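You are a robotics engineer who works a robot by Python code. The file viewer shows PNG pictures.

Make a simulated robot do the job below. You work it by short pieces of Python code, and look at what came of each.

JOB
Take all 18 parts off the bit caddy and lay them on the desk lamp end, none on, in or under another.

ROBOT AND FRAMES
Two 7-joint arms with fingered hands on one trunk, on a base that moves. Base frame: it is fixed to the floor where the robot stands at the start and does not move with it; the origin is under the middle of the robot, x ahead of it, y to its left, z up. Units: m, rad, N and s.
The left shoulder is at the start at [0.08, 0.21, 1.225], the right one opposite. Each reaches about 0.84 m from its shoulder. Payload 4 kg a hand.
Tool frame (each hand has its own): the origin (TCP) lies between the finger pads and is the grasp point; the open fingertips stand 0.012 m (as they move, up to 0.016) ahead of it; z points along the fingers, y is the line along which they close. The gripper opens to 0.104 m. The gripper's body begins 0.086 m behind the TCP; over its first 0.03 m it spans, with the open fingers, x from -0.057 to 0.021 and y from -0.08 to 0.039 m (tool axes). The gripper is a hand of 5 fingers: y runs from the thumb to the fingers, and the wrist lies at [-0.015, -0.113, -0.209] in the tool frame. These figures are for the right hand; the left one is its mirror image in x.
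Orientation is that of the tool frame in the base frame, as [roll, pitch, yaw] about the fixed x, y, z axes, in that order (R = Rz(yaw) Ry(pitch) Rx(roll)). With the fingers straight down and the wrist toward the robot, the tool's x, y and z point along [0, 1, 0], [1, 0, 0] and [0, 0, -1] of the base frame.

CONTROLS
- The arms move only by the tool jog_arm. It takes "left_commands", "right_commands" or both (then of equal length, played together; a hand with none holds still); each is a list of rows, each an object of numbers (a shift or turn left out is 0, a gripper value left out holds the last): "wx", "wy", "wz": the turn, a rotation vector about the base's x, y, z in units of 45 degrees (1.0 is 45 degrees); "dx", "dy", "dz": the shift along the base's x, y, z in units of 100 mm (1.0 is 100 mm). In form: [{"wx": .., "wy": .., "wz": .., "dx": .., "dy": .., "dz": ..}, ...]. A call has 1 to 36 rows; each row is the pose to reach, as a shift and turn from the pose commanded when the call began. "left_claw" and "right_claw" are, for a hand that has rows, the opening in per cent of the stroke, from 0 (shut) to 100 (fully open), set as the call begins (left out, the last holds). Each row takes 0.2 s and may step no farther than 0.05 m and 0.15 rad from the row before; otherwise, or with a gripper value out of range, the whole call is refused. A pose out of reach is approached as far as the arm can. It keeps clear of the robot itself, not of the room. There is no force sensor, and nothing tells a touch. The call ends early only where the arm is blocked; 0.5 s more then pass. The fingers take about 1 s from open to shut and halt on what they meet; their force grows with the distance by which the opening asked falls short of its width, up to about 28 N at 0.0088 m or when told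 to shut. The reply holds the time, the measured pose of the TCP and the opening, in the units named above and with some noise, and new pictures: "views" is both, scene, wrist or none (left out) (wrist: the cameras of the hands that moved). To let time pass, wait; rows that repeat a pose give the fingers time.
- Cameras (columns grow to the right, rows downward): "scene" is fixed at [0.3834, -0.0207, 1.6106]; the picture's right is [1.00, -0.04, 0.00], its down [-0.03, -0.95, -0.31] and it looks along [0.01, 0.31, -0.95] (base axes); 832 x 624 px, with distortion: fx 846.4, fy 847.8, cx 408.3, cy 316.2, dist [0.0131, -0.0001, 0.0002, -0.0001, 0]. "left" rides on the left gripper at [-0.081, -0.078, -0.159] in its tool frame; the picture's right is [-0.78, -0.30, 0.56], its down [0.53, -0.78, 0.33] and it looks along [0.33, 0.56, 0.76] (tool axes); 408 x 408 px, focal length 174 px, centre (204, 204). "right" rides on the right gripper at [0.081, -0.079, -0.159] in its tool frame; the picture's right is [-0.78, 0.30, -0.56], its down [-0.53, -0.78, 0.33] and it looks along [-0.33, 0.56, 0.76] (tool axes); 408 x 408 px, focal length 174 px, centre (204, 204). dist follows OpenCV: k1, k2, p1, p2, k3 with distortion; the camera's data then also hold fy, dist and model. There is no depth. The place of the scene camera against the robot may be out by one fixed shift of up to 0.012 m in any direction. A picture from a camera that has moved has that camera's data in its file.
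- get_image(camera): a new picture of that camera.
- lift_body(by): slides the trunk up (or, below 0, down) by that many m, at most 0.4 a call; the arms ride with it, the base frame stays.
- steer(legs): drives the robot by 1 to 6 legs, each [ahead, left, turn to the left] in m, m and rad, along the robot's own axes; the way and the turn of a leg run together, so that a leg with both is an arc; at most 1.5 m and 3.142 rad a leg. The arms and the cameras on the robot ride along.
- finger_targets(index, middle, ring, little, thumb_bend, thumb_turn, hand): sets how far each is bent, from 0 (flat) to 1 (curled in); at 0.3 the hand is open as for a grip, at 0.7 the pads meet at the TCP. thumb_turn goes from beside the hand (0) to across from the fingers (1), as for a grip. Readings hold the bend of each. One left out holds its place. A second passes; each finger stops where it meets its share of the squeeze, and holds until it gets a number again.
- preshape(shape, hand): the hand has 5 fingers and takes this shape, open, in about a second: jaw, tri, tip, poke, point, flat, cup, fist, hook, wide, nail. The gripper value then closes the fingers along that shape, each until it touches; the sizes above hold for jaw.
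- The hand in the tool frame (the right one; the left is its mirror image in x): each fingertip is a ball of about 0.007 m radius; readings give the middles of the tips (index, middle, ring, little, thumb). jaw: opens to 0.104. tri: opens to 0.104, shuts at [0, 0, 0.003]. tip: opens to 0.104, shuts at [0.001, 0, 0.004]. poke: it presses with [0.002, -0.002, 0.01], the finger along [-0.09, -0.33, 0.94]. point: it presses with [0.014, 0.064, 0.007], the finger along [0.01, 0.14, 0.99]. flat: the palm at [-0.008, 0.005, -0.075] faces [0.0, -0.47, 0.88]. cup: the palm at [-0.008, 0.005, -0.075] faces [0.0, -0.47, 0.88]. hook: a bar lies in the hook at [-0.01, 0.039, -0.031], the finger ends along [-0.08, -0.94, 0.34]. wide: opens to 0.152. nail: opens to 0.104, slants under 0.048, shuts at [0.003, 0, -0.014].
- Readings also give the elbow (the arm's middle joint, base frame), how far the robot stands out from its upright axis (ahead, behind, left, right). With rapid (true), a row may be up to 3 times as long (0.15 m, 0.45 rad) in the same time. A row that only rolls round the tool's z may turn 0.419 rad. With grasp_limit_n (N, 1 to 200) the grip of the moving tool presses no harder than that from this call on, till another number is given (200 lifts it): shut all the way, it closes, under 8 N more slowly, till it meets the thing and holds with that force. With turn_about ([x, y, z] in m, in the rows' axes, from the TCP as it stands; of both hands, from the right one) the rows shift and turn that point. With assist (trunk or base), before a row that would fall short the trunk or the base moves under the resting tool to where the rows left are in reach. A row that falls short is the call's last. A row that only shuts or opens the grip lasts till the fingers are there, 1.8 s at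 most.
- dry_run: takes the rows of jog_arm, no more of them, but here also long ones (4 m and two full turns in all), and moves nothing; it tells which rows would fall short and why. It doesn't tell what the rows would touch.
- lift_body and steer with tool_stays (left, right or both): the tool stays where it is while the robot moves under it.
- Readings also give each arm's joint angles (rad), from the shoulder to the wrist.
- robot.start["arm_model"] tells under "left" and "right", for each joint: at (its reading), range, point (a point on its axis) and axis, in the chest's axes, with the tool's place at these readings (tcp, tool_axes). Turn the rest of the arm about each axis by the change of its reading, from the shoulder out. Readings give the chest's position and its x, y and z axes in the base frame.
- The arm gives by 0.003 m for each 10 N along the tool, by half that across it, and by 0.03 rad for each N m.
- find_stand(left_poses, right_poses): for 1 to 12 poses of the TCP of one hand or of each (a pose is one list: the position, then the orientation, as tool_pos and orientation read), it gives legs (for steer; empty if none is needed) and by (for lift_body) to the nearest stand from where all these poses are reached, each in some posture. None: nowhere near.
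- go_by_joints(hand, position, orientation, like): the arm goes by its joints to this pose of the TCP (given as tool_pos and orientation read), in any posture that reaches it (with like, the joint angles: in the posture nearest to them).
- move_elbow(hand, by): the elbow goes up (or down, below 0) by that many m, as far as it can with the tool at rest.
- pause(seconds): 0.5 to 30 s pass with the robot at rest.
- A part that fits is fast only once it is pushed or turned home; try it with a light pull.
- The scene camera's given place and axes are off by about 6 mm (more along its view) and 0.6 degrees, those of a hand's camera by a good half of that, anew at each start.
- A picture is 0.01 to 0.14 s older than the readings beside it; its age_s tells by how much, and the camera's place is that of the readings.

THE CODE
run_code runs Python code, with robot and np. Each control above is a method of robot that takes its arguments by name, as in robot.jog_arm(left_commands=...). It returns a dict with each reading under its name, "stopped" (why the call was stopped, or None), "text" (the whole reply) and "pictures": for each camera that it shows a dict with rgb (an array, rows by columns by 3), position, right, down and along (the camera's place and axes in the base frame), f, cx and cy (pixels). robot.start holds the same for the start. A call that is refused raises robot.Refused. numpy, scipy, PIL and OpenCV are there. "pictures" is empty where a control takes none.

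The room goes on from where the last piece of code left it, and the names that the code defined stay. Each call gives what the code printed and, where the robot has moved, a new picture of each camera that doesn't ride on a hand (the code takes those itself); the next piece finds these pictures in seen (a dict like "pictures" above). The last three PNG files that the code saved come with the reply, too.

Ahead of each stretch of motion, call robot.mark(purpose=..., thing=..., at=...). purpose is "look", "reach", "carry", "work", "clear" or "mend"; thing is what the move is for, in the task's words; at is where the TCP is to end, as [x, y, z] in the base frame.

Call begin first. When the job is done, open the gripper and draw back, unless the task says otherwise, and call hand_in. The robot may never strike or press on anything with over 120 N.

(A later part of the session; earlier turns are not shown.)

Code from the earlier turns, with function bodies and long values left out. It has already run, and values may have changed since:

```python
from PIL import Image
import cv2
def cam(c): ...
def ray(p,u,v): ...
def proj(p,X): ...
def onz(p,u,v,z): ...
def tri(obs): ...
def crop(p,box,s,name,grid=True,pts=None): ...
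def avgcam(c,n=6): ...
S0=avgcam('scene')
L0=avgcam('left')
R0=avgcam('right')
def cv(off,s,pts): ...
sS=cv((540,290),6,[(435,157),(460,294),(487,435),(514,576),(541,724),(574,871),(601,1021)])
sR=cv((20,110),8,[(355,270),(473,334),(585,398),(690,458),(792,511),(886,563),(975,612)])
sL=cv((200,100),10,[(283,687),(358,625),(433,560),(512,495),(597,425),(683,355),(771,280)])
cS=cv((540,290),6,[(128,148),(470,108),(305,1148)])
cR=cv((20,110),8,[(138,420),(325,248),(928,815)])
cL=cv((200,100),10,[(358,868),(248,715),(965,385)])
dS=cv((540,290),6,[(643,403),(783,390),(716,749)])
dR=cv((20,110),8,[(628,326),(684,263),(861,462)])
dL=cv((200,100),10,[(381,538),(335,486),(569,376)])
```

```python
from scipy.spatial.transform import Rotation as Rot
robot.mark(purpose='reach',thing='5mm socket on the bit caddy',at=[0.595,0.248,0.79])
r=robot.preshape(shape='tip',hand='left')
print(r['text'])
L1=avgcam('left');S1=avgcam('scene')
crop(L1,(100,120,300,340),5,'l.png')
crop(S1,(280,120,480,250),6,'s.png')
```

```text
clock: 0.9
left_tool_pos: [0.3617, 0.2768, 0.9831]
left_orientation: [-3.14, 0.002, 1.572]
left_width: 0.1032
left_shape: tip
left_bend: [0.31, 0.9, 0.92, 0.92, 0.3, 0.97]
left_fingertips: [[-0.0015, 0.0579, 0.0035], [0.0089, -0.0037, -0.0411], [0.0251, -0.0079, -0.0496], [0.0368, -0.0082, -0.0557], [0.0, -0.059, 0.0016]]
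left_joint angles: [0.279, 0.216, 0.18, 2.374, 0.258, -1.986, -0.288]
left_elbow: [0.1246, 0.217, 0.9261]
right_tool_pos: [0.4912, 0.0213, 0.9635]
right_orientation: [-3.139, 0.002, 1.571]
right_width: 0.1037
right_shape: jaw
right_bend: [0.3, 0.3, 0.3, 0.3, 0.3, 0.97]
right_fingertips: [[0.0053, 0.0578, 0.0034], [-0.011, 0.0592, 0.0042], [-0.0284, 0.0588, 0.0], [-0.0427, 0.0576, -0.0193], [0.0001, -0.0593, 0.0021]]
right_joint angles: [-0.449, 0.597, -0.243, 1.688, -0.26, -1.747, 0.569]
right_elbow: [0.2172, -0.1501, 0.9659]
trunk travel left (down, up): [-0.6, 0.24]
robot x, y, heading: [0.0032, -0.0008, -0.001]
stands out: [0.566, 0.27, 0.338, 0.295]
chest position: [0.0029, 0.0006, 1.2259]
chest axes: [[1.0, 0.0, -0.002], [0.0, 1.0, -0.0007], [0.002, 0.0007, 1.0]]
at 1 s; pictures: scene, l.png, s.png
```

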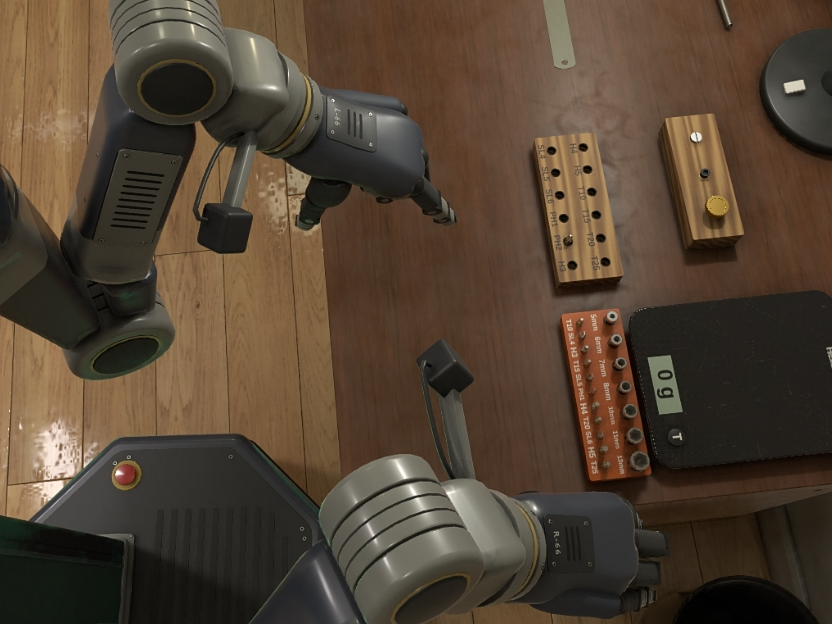

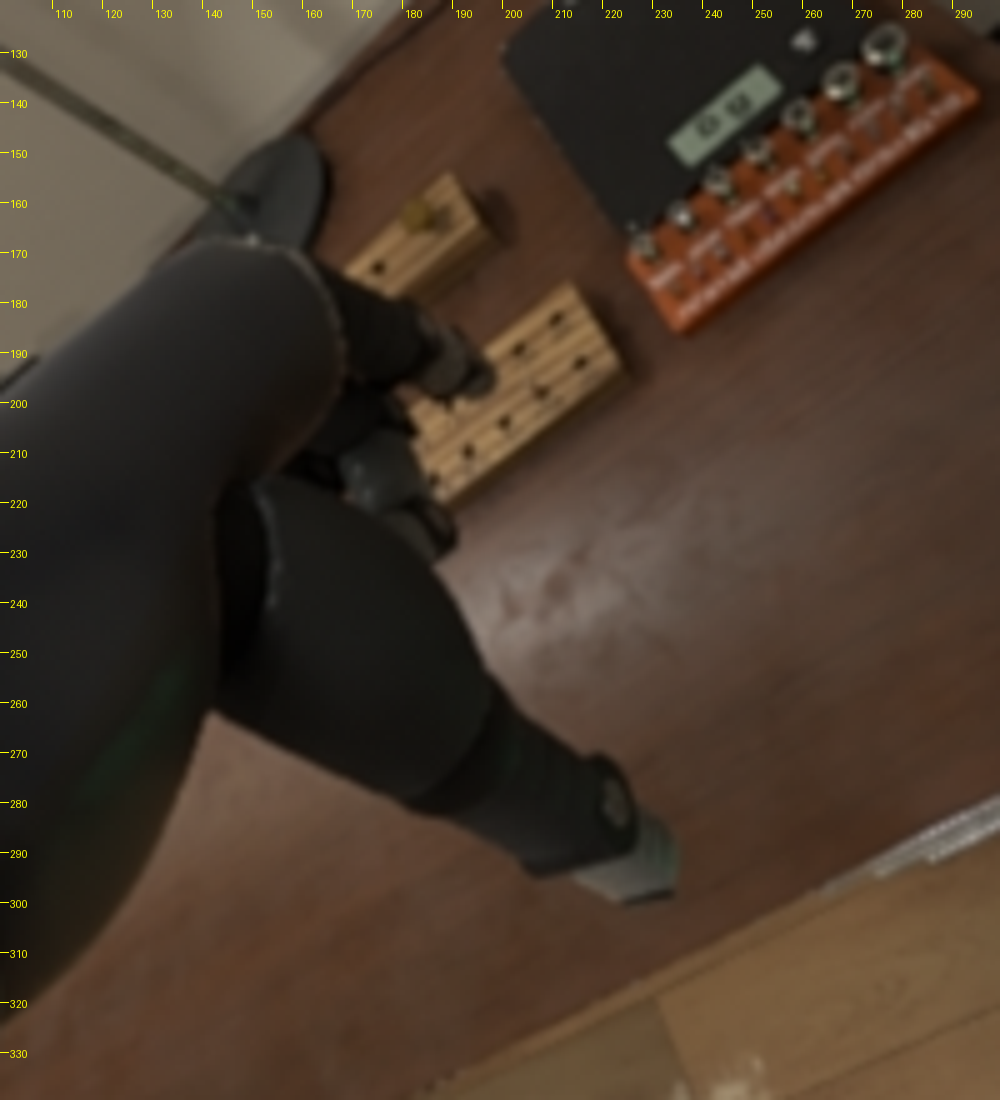

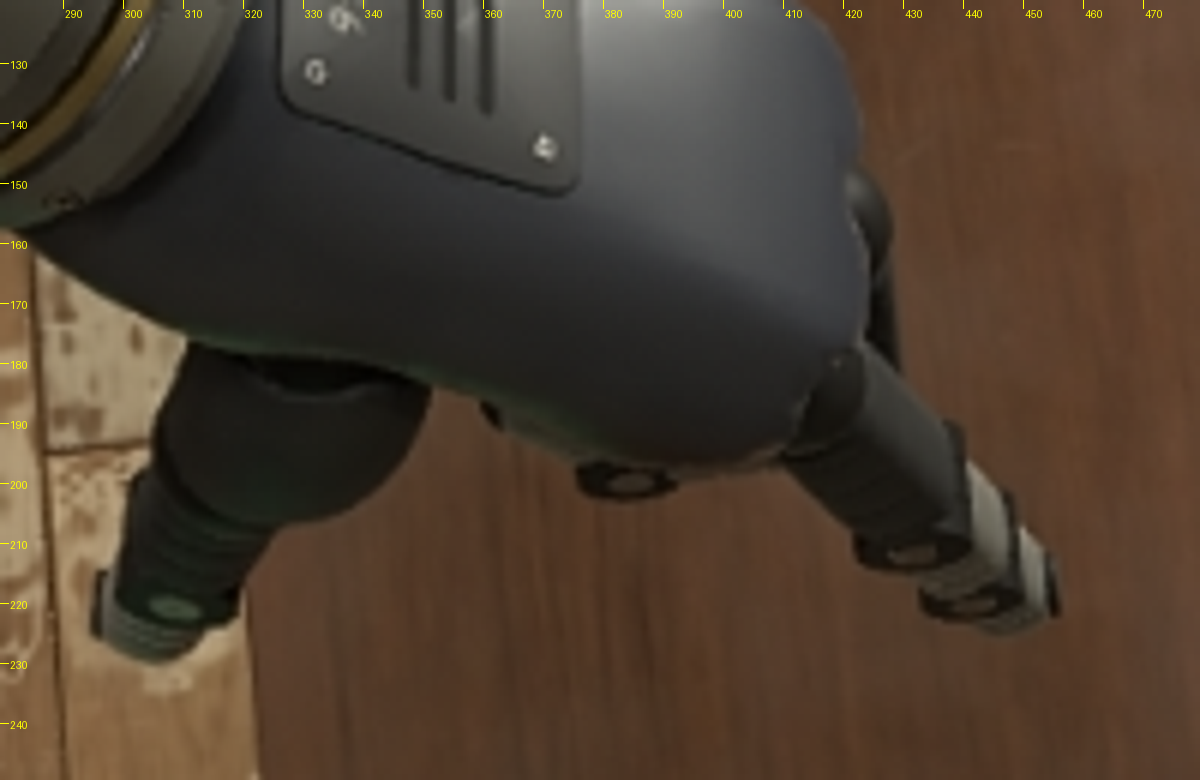

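```python
from scipy.spatial.transform import Slerp
r=robot.get_image(camera='left');print(r.keys())
R_DOWN=Rot.from_matrix(np.array([[0,1,0],[1,0,0],[0,0,-1.]]).T)
def ori(yaw=0,tilt=0,pitch=0):
    # tilt>0: wrist leans to +y (little finger side down for the left hand); pitch>0: fingers point forward
    return Rot.from_euler('z',yaw,degrees=True)*Rot.from_euler('x',-tilt,degrees=True)*Rot.from_euler('y',-pitch,degrees=True)*R_DOWN
CMD={'left':[np.array([0.3618,0.277,0.983]),ori()],'right':[np.array([0.4912,0.0214,0.9632]),ori()]}
def rows_of(hand,poses):
    p0,R0_=CMD[hand];out=[]
    for p,R in poses:
        d=(np.array(p)-p0)*10;w=(R*R0_.inv()).as_rotvec()/(np.pi/4)
        out.append(dict(dx=float(d[0]),dy=float(d[1]),dz=float(d[2]),wx=float(w[0]),wy=float(w[1]),wz=float(w[2])))
    return out
def dry(hand,poses):
    r=robot.dry_run(**{hand+'_commands':rows_of(hand,poses)});return r['text']
print(ori(0,20).apply([0,0,-1]))
print(dry('left',[([0.595,0.248,0.83],ori(4)),([0.595,0.248,0.785],ori(4)),([0.495,0.48,0.78],ori(4)),([0.6,0.1,0.785],ori(4)),([0.495,0.27,0.78],ori(4))]))
for t1,t2 in [(20,-45),(-30,35)]:
    print(t1,t2,dry('left',[([0.565,0.248,0.785],ori(4,t1)),([0.425,0.48,0.77],ori(4,t2)),([0.57,0.1,0.785],ori(4,t1)),([0.385,0.26,0.77],ori(4,t2))]))
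print(dry('right',[([0.45,-0.2,0.96],ori(35))]))
```

```text
dict_keys(['stopped', 'text', 'taken', 'pictures'])
[0.     0.342  0.9397]
every row is in reach
left fingertips at the last pose, as now bent (base frame): [[0.552, 0.271, 0.778], [0.491, 0.277, 0.823], [0.484, 0.293, 0.831], [0.483, 0.304, 0.837], [0.435, 0.264, 0.779]]
20 -45 every row is in reach
left fingertips at the last pose, as now bent (base frame): [[0.442, 0.264, 0.768], [0.383, 0.235, 0.807], [0.377, 0.24, 0.824], [0.376, 0.244, 0.836], [0.325, 0.256, 0.769]]
-30 35 left hand would fall short: row 3, 4 (row 3: the arm would meet the other arm; short by 0.049 m and 0.14 rad; another posture of the arm reaches the last pose; with assist the robot looks for a place from which the rows are in reach)
left fingertips at the last pose, as now bent (base frame): [[0.442, 0.26, 0.769], [0.379, 0.289, 0.8], [0.373, 0.307, 0.797], [0.371, 0.32, 0.795], [0.325, 0.253, 0.769]]
every row is in reach
right fingertips at the last pose, as now bent (base frame): [[0.492, -0.163, 0.957], [0.503, -0.176, 0.956], [0.512, -0.19, 0.96], [0.519, -0.204, 0.979], [0.4, -0.235, 0.958]]
at 1 s; pictures: scene
```

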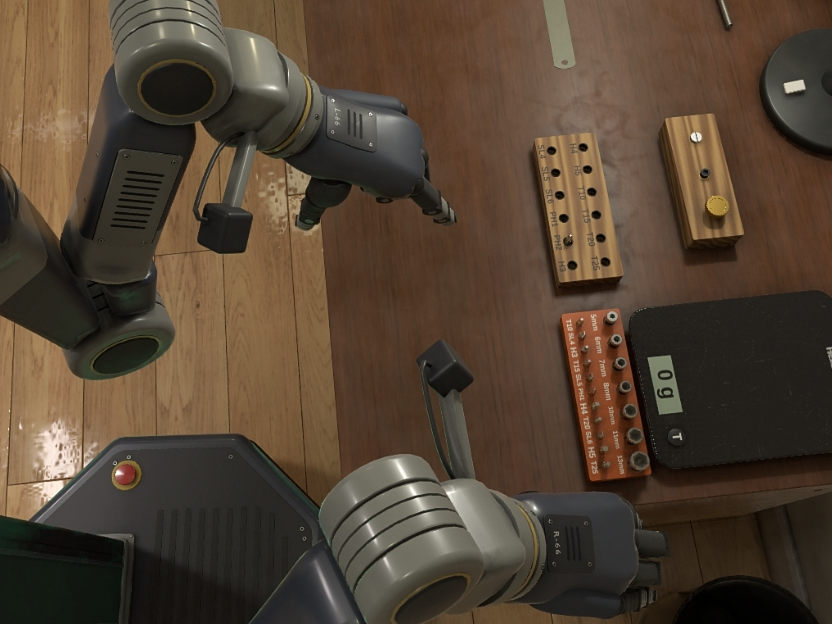

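```python
LOG=[]
def ease(n):
    t=np.arange(1,n+1)/n
    return 0.5*t+0.5*(3*t*t-2*t**3)
def line(hand,p,R,n=None,vmax=0.045,wmax=0.135):
    p0,R0_=CMD[hand];p=np.array(p,float)
    w=(R*R0_.inv()).as_rotvec()
    if n is None:
        n=max(1,int(np.ceil(1.25*max(np.linalg.norm(p-p0)/vmax,np.linalg.norm(w)/wmax))))
    return [(p0+(p-p0)*s,Rot.from_rotvec(w*s)*R0_) for s in ease(n)]
def play(left=None,right=None,**kw):
    a={}
    if left: a['left_commands']=rows_of('left',left)
    if right: a['right_commands']=rows_of('right',right)
    r=robot.jog_arm(**a,**kw)
    if left: CMD['left']=[np.array(left[-1][0],float),left[-1][1]]
    if right: CMD['right']=[np.array(right[-1][0],float),right[-1][1]]
    LOG.append(r)
    Rm=Rot.from_euler('xyz',r['left_orientation'])
    print('t',r['clock'],'stopped',r['stopped'],'pos',np.array(r['left_tool_pos']),'err mm',np.round((np.array(r['left_tool_pos'])-CMD['left'][0])*1000,1),'rot',np.round((Rm*CMD['left'][1].inv()).as_rotvec(),3),'w',r['left_width'],'tips',r['left_fingertips'][0],r['left_fingertips'][4])
    if r['stopped'] or 'short' in r['text']: print(r['text'])
    return r
robot.mark(purpose='reach',thing='5mm socket on the bit caddy',at=[0.595,0.248,0.84])
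r=play(left=line('left',[0.595,0.248,0.84],ori(4),n=8),right=line('right',[0.45,-0.19,0.95],ori(35),n=8),left_claw=21)
print(r['text'])
r2=r
L2=avgcam('left');S2=avgcam('scene');R2=avgcam('right')
crop(L2,(140,150,400,340),5,'l.png')
crop(S2,(520,220,700,400),6,'s.png')
crop(R2,(0,0,408,408),3,'r.png')
```

```text
t 3.1 stopped None pos [0.5944 0.2471 0.8416] err mm [-0.6 -0.9  1.6] rot [-0.002  0.004 -0.002] w 0.0196 tips [0.0002, 0.0181, 0.0043] [0.0, -0.019, 0.0032]
clock: 3.1
left_tool_pos: [0.5944, 0.2471, 0.8416]
left_orientation: [-3.137, 0.002, 1.639]
left_width: 0.0196
left_shape: tip
left_bend: [0.61, 0.93, 0.95, 0.96, 0.63, 1.0]
left_fingertips: [[0.0002, 0.0181, 0.0043], [0.0086, -0.0042, -0.047], [0.0251, -0.0063, -0.0552], [0.036, -0.0086, -0.0605], [0.0, -0.019, 0.0032]]
left_joint angles: [0.084, 0.475, 0.04, 1.375, 0.019, -1.208, -0.058]
left_elbow: [0.2022, 0.2175, 0.9504]
right_tool_pos: [0.4483, -0.1909, 0.9484]
right_orientation: [3.14, -0.002, 2.181]
right_width: 0.1038
right_shape: jaw
right_bend: [0.3, 0.3, 0.3, 0.3, 0.3, 0.97]
right_fingertips: [[0.0053, 0.0578, 0.0034], [-0.011, 0.0592, 0.0042], [-0.0284, 0.0588, 0.0], [-0.0427, 0.0576, -0.0193], [0.0001, -0.0593, 0.0021]]
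right_joint angles: [0.161, 0.351, 0.049, 1.986, 0.457, -1.833, -0.586]
right_elbow: [0.1637, -0.2221, 0.937]
left joints allow a turn about the tool's z of: [1.745, -2.094]
right joints allow a turn about the tool's z of: [4.189, -3.316]
trunk travel left (down, up): [-0.6, 0.24]
robot x, y, heading: [0.0032, -0.0008, -0.001]
stands out: [0.64, 0.27, 0.311, 0.315]
chest position: [0.0041, -0.0005, 1.226]
chest axes: [[1.0, 0.0, -0.0022], [0.0, 1.0, -0.0001], [0.0022, 0.0001, 1.0]]
at 3 s; pictures: scene, l.png, s.png, r.png
```

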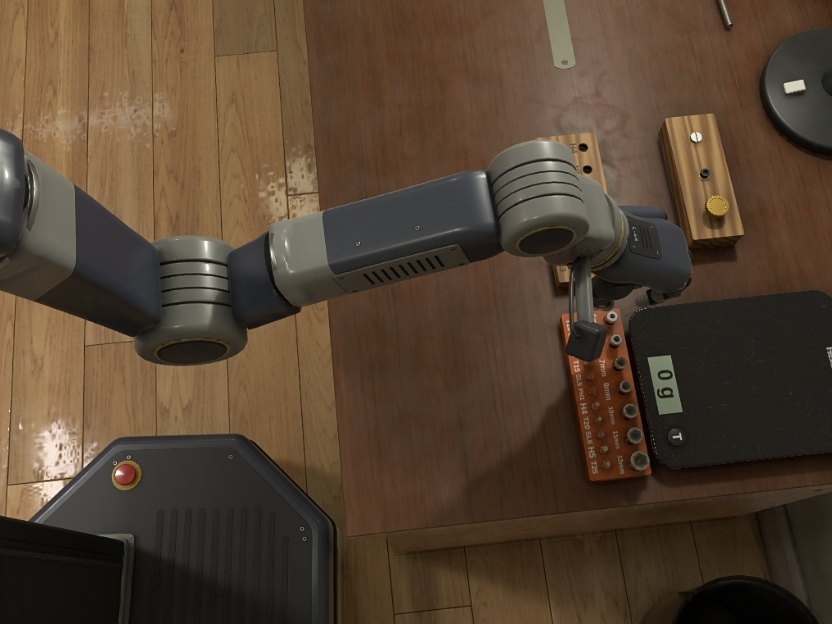

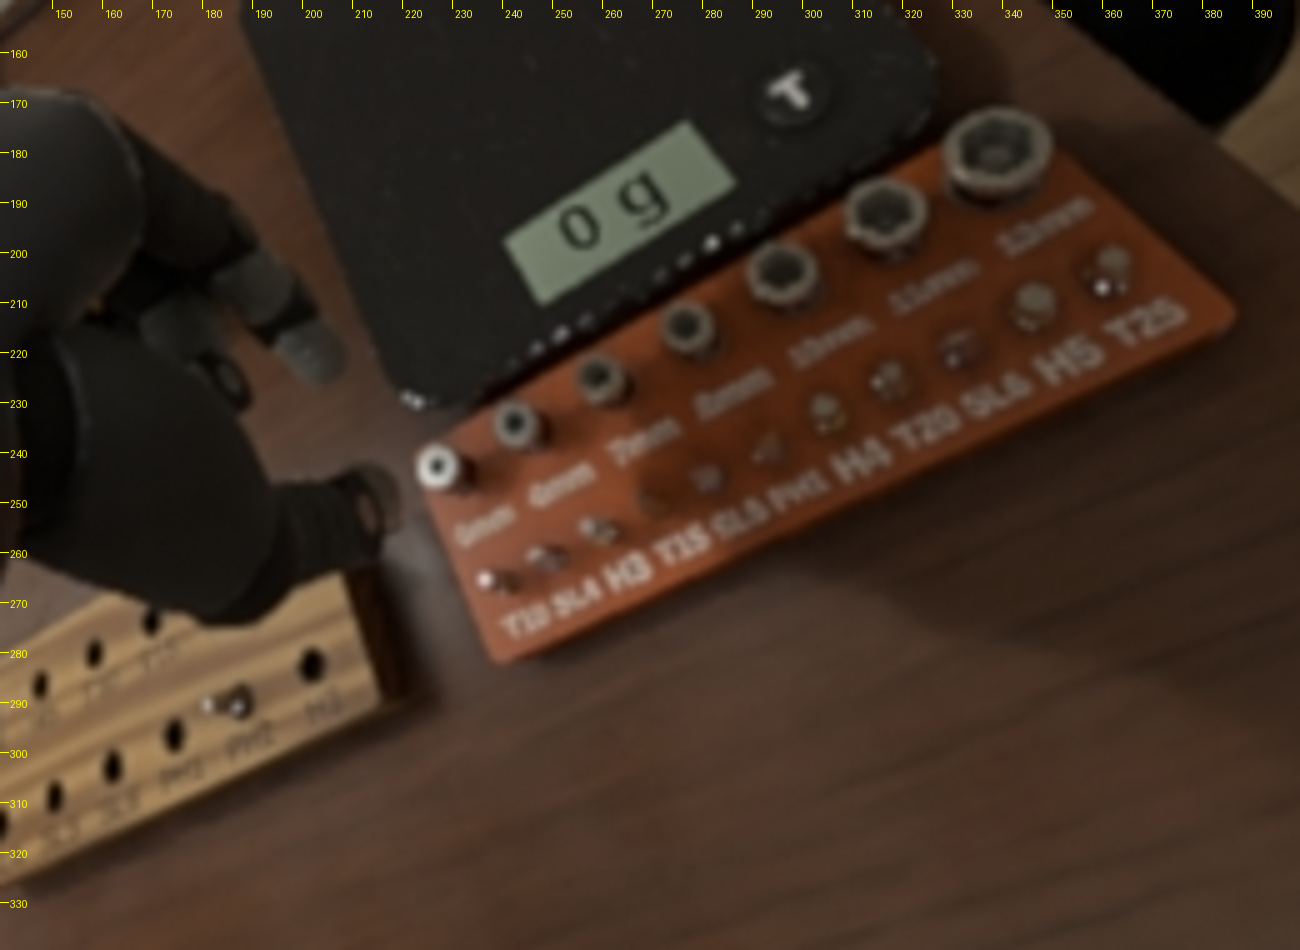

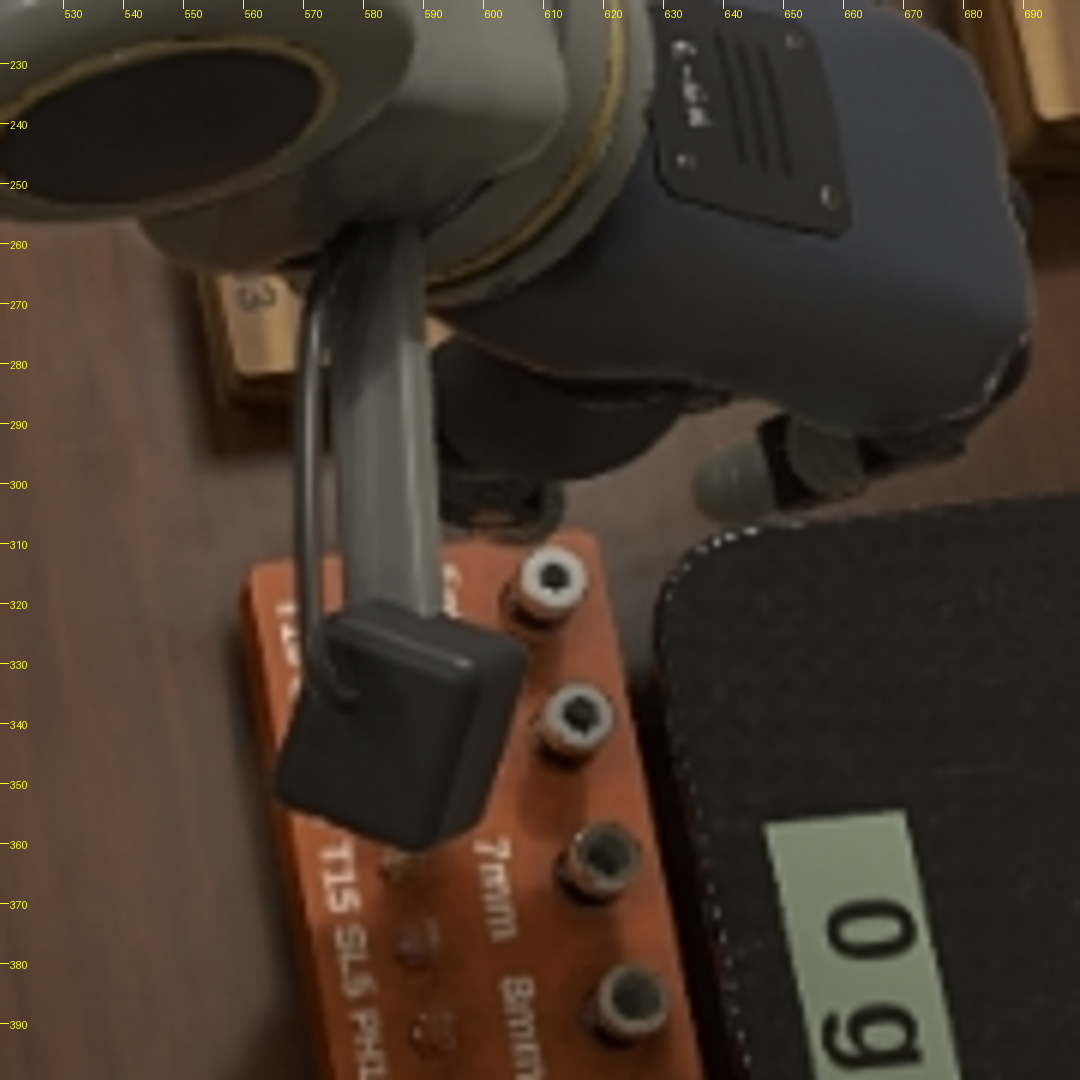

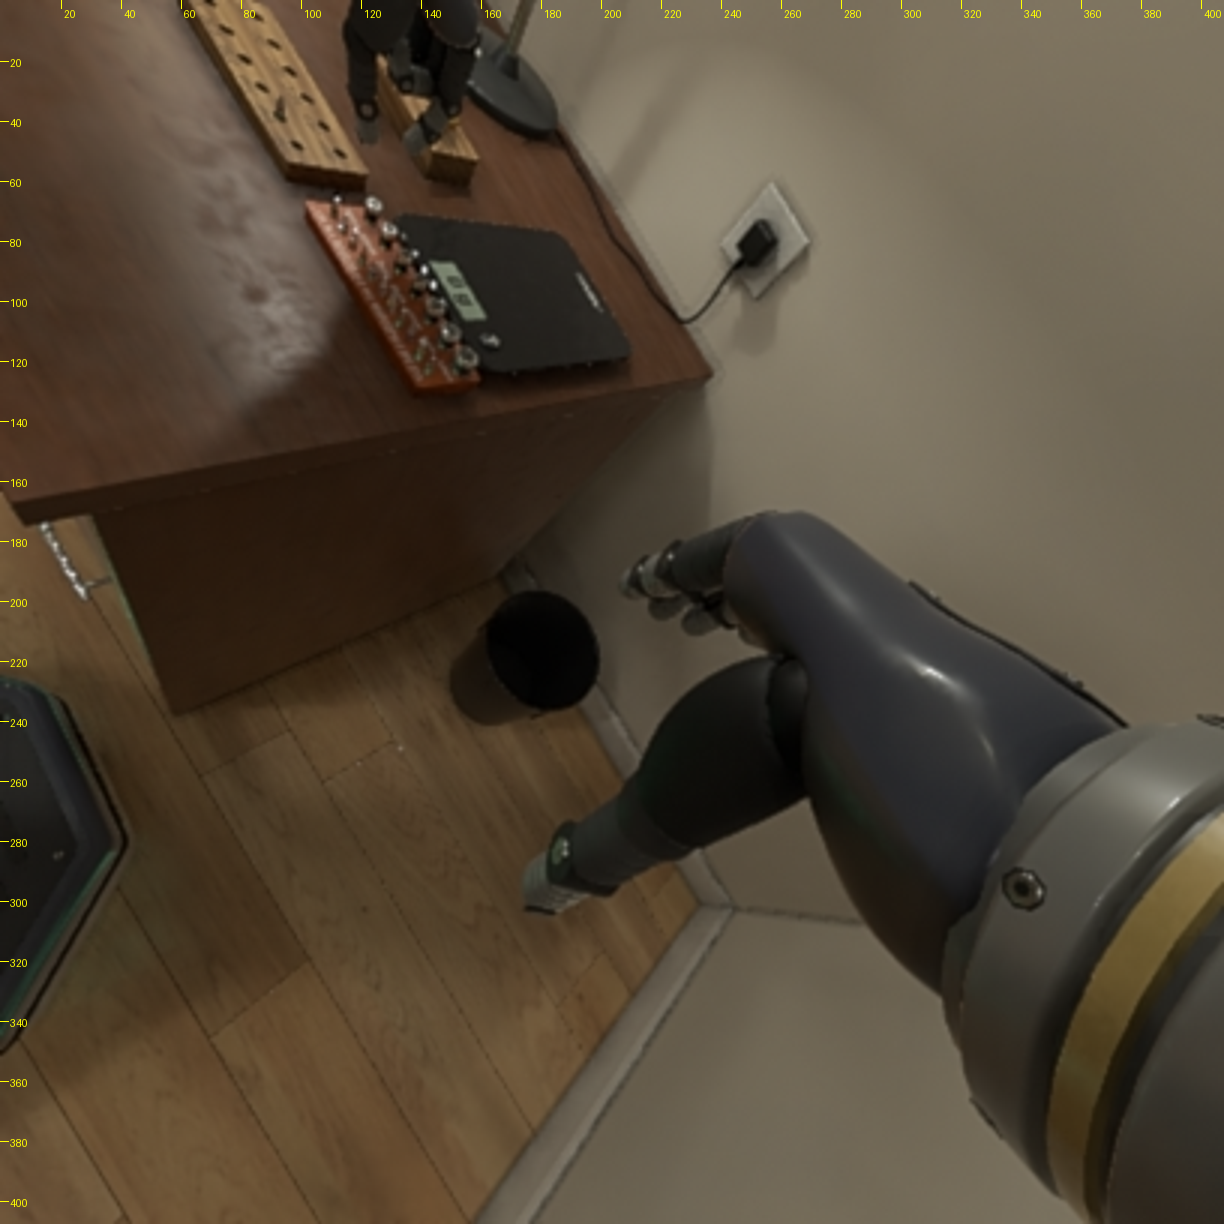

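```python
def tipsW(r,hand='left'):
    R=Rot.from_euler('xyz',r[hand+'_orientation']);return R.apply(np.array(r[hand+'_fingertips']))+np.array(r[hand+'_tool_pos'])
def gam(p,g=0.6):
    q=dict(p);q['rgb']=(255*(p['rgb']/255.)**g).astype(np.uint8);return q
T2=tipsW(r2)
crop(gam(R2),(80,10,180,140),10,'r.png',pts=proj(R2,T2[[0,4]]))
crop(gam(L2),(170,195,270,290),12,'l.png',pts=proj(L2,T2[[0,4]]))
crop(gam(S2),(580,275,680,335),12,'s.png',pts=proj(S2,T2[[0,4]]))
print(proj(R2,T2[[0,4]]),proj(L2,T2[[0,4]]),proj(S2,T2[[0,4]]))
```

```text
[[136.5085  45.6289]
 [121.2901  41.6466]] [[201.7655 224.3364]
 [211.5433 253.7856]] [[634.4228 292.9645]
 [596.9036 296.4786]]
at 3 s; pictures: r.png, l.png, s.png
```

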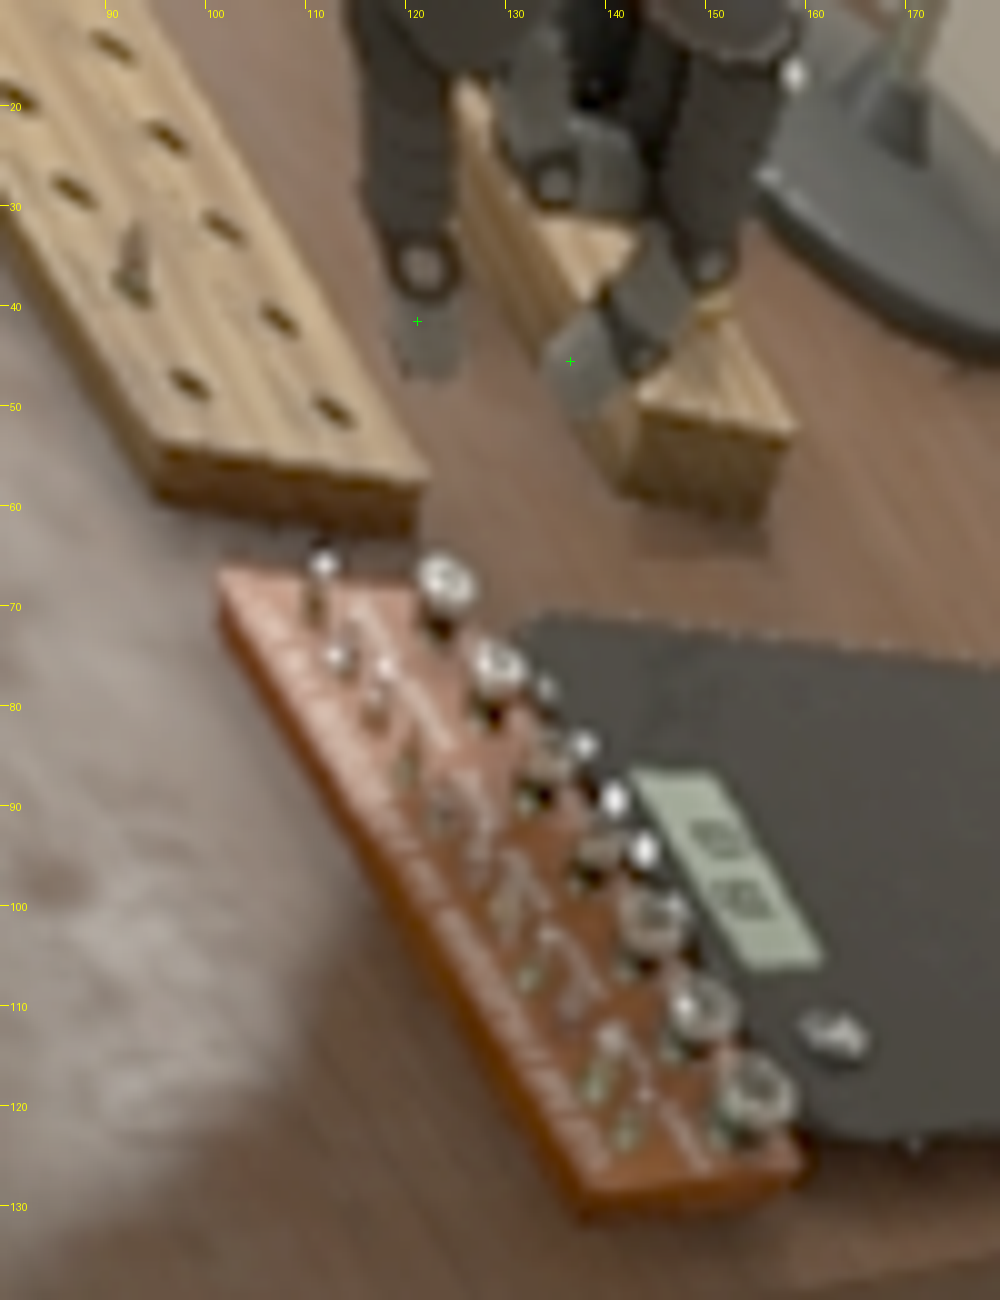

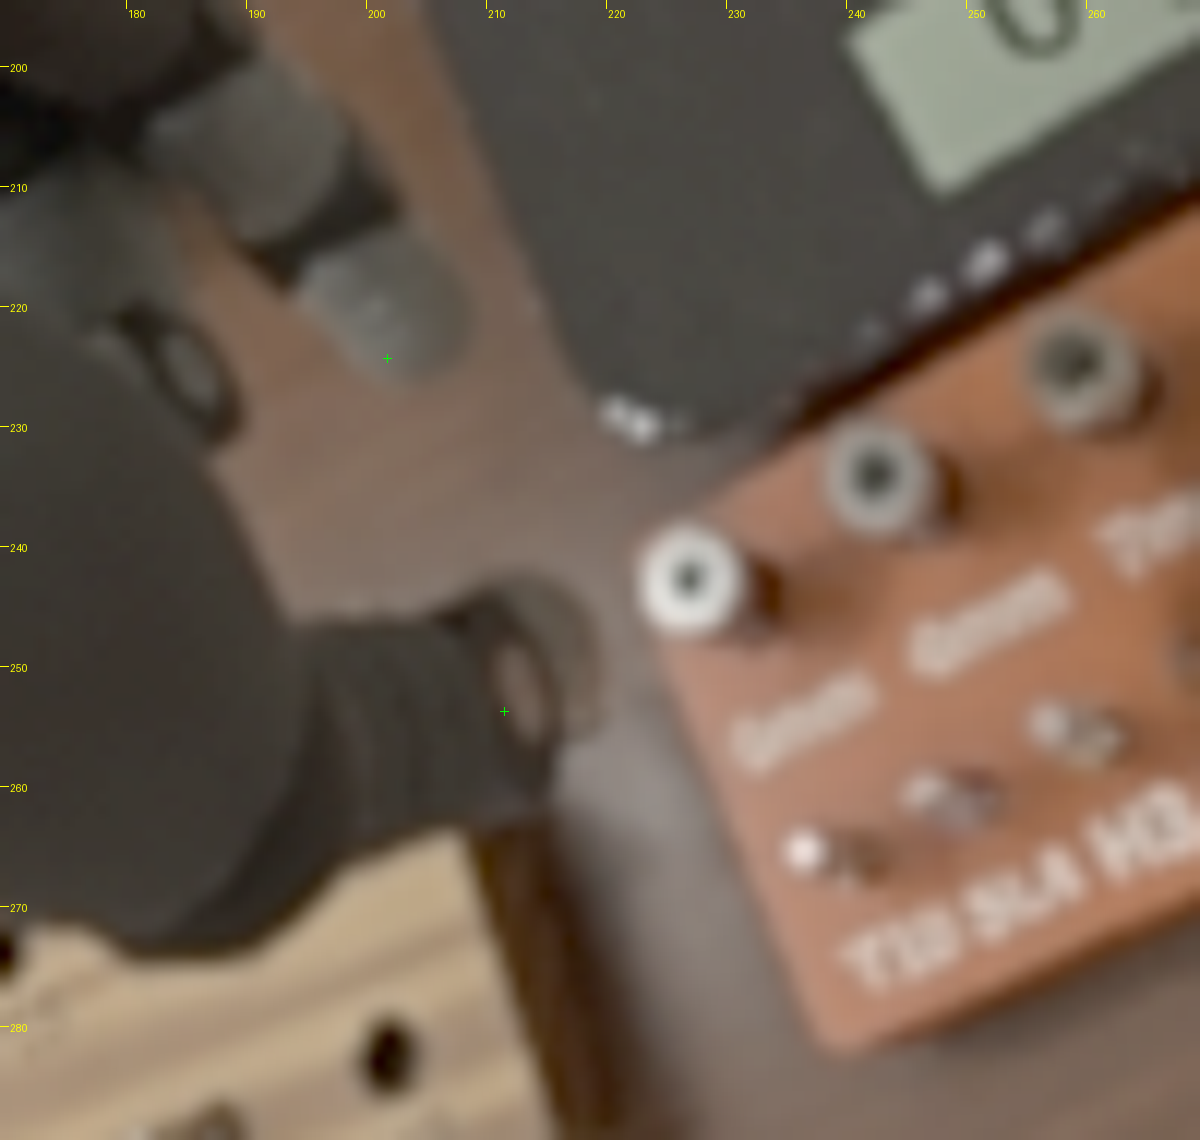

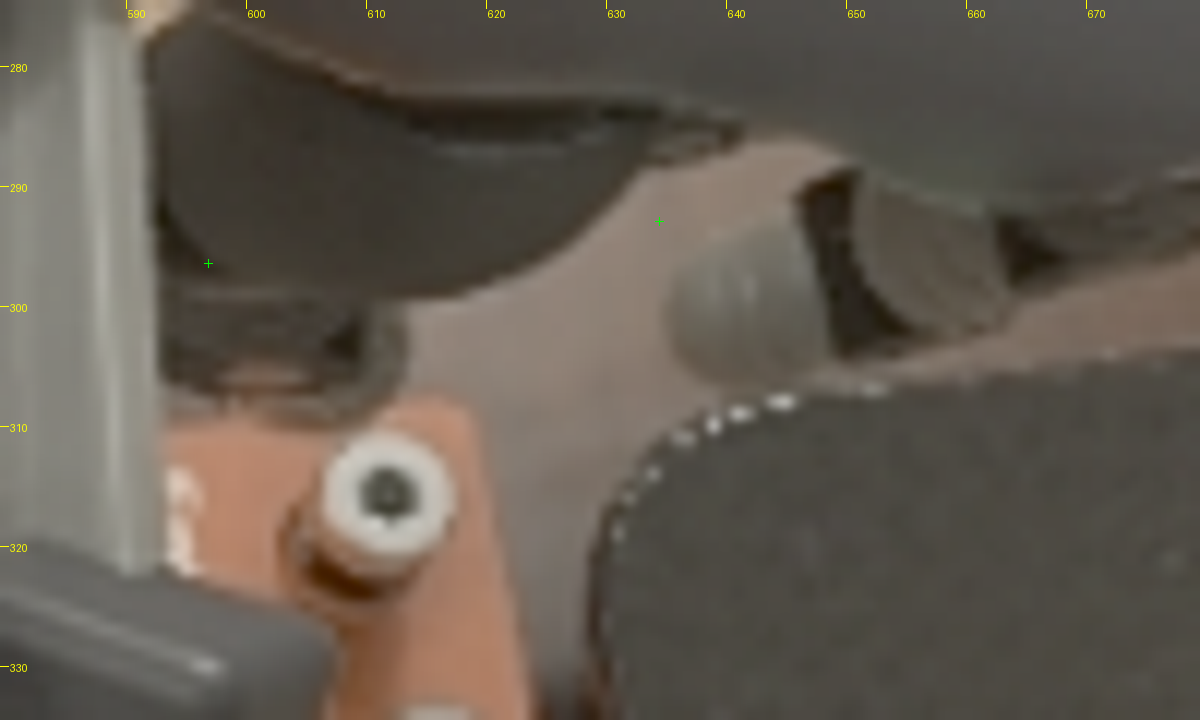

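```python
T1=tipsW(robot.start); r1tips=np.array([[-0.0015, 0.0579, 0.0035],[0.0, -0.059, 0.0016]])
T1=Rot.from_euler('xyz',[-3.14, 0.002, 1.572]).apply(r1tips)+[0.3617, 0.2768, 0.9831]
TR0=tipsW(robot.start,'right')
crop(gam(L1),(165,145,265,310),8,'l.png',pts=proj(L1,T1))
crop(gam(R0),(0,20,230,320),5,'r.png',pts=proj(R0,TR0[[0,1,2,4]]))
crop(gam(S1),(520,100,760,300),6,'s.png')
print(proj(L1,T1),proj(S1,T1),proj(R0,TR0),proj(L0,TR0),proj(S0,TR0))
```

```text
[[193.4396 197.7708]
 [224.6387 294.2839]] [[439.5375 211.1919]
 [296.1208 213.2601]] [[210.7713 194.2617]
 [220.0426 200.4586]
 [231.5571 206.5799]
 [249.5619 208.3529]
 [181.2534 291.3009]] [[319.0606  25.7733]
 [330.8943  15.1877]
 [345.3545  -1.2526]
 [360.4137 -33.9648]
 [408.4609  44.9223]] [[626.8334 519.5461]
 [631.047  542.0823]
 [634.8126 566.361 ]
 [642.608  586.6937]
 [471.3404 532.2224]]
at 3 s; pictures: l.png, r.png, s.png
```

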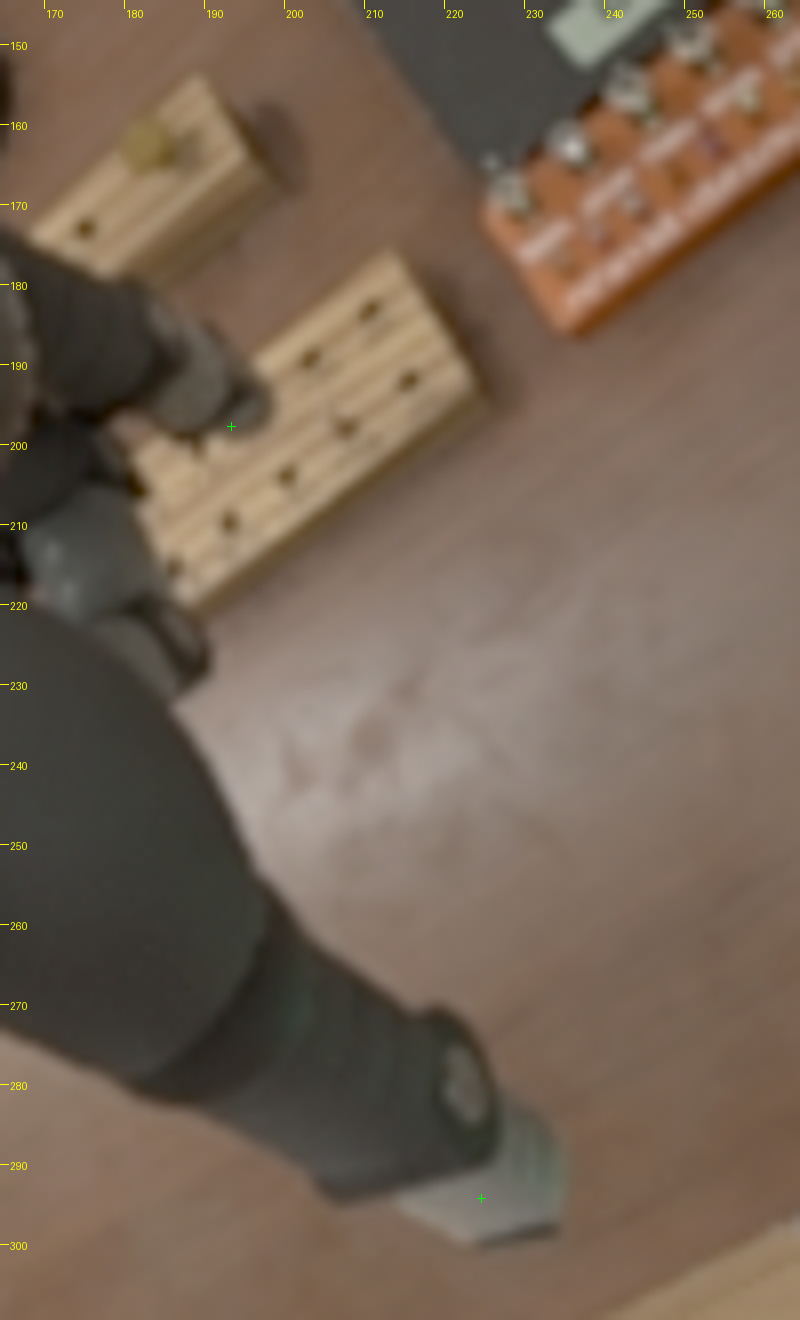

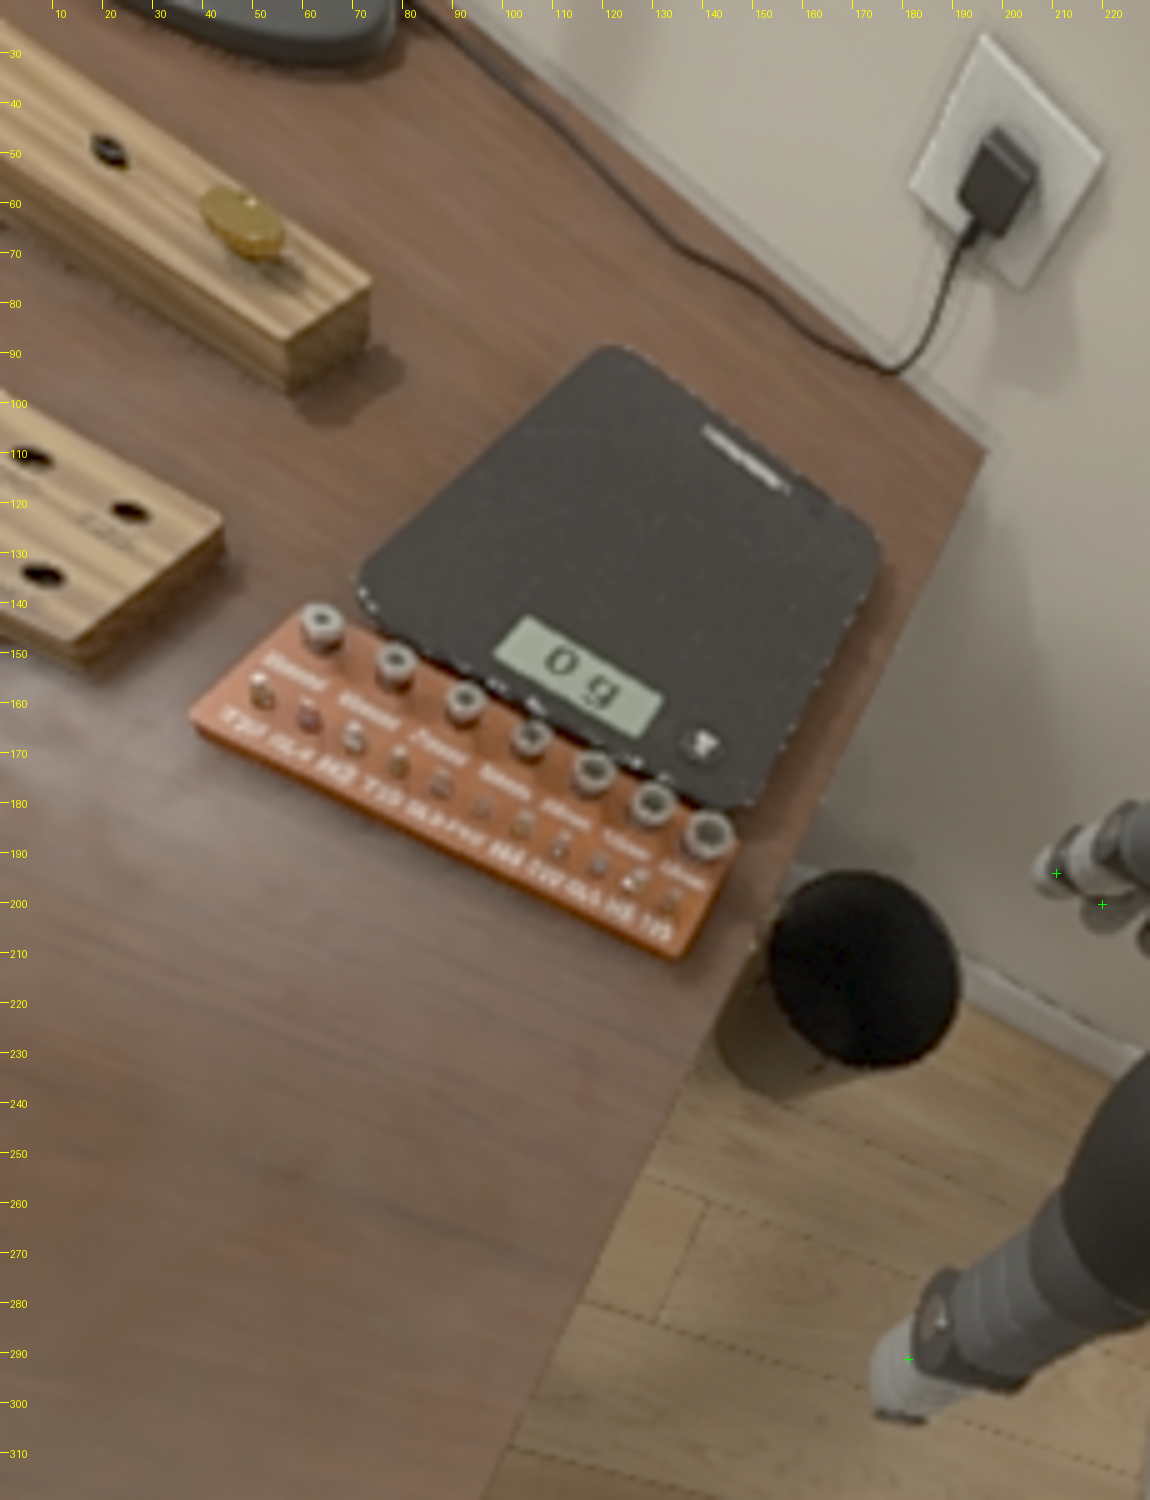

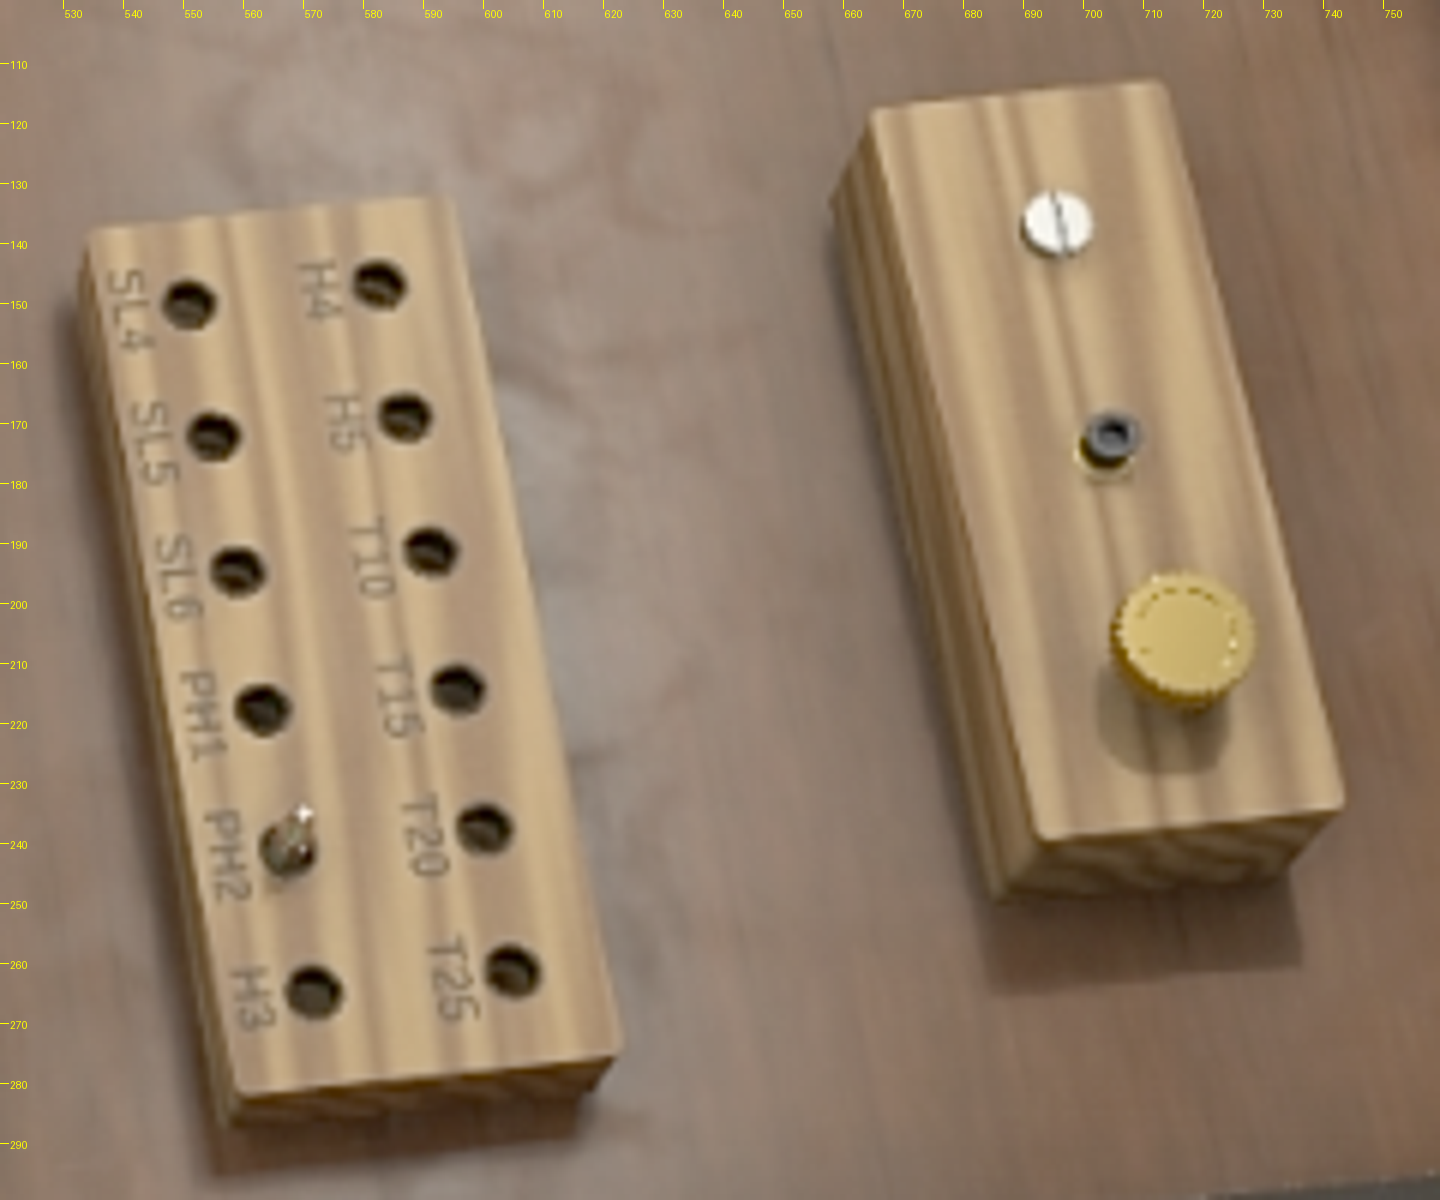

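```python
crop(gam(L2),(0,0,408,408),3,'l.png')
crop(gam(L2),(260,160,400,260),10,'l2.png')
crop(gam(S1),(620,280,832,520),5,'s.png')
```

```text
at 3 s; pictures: l.png, l2.png, s.png
```

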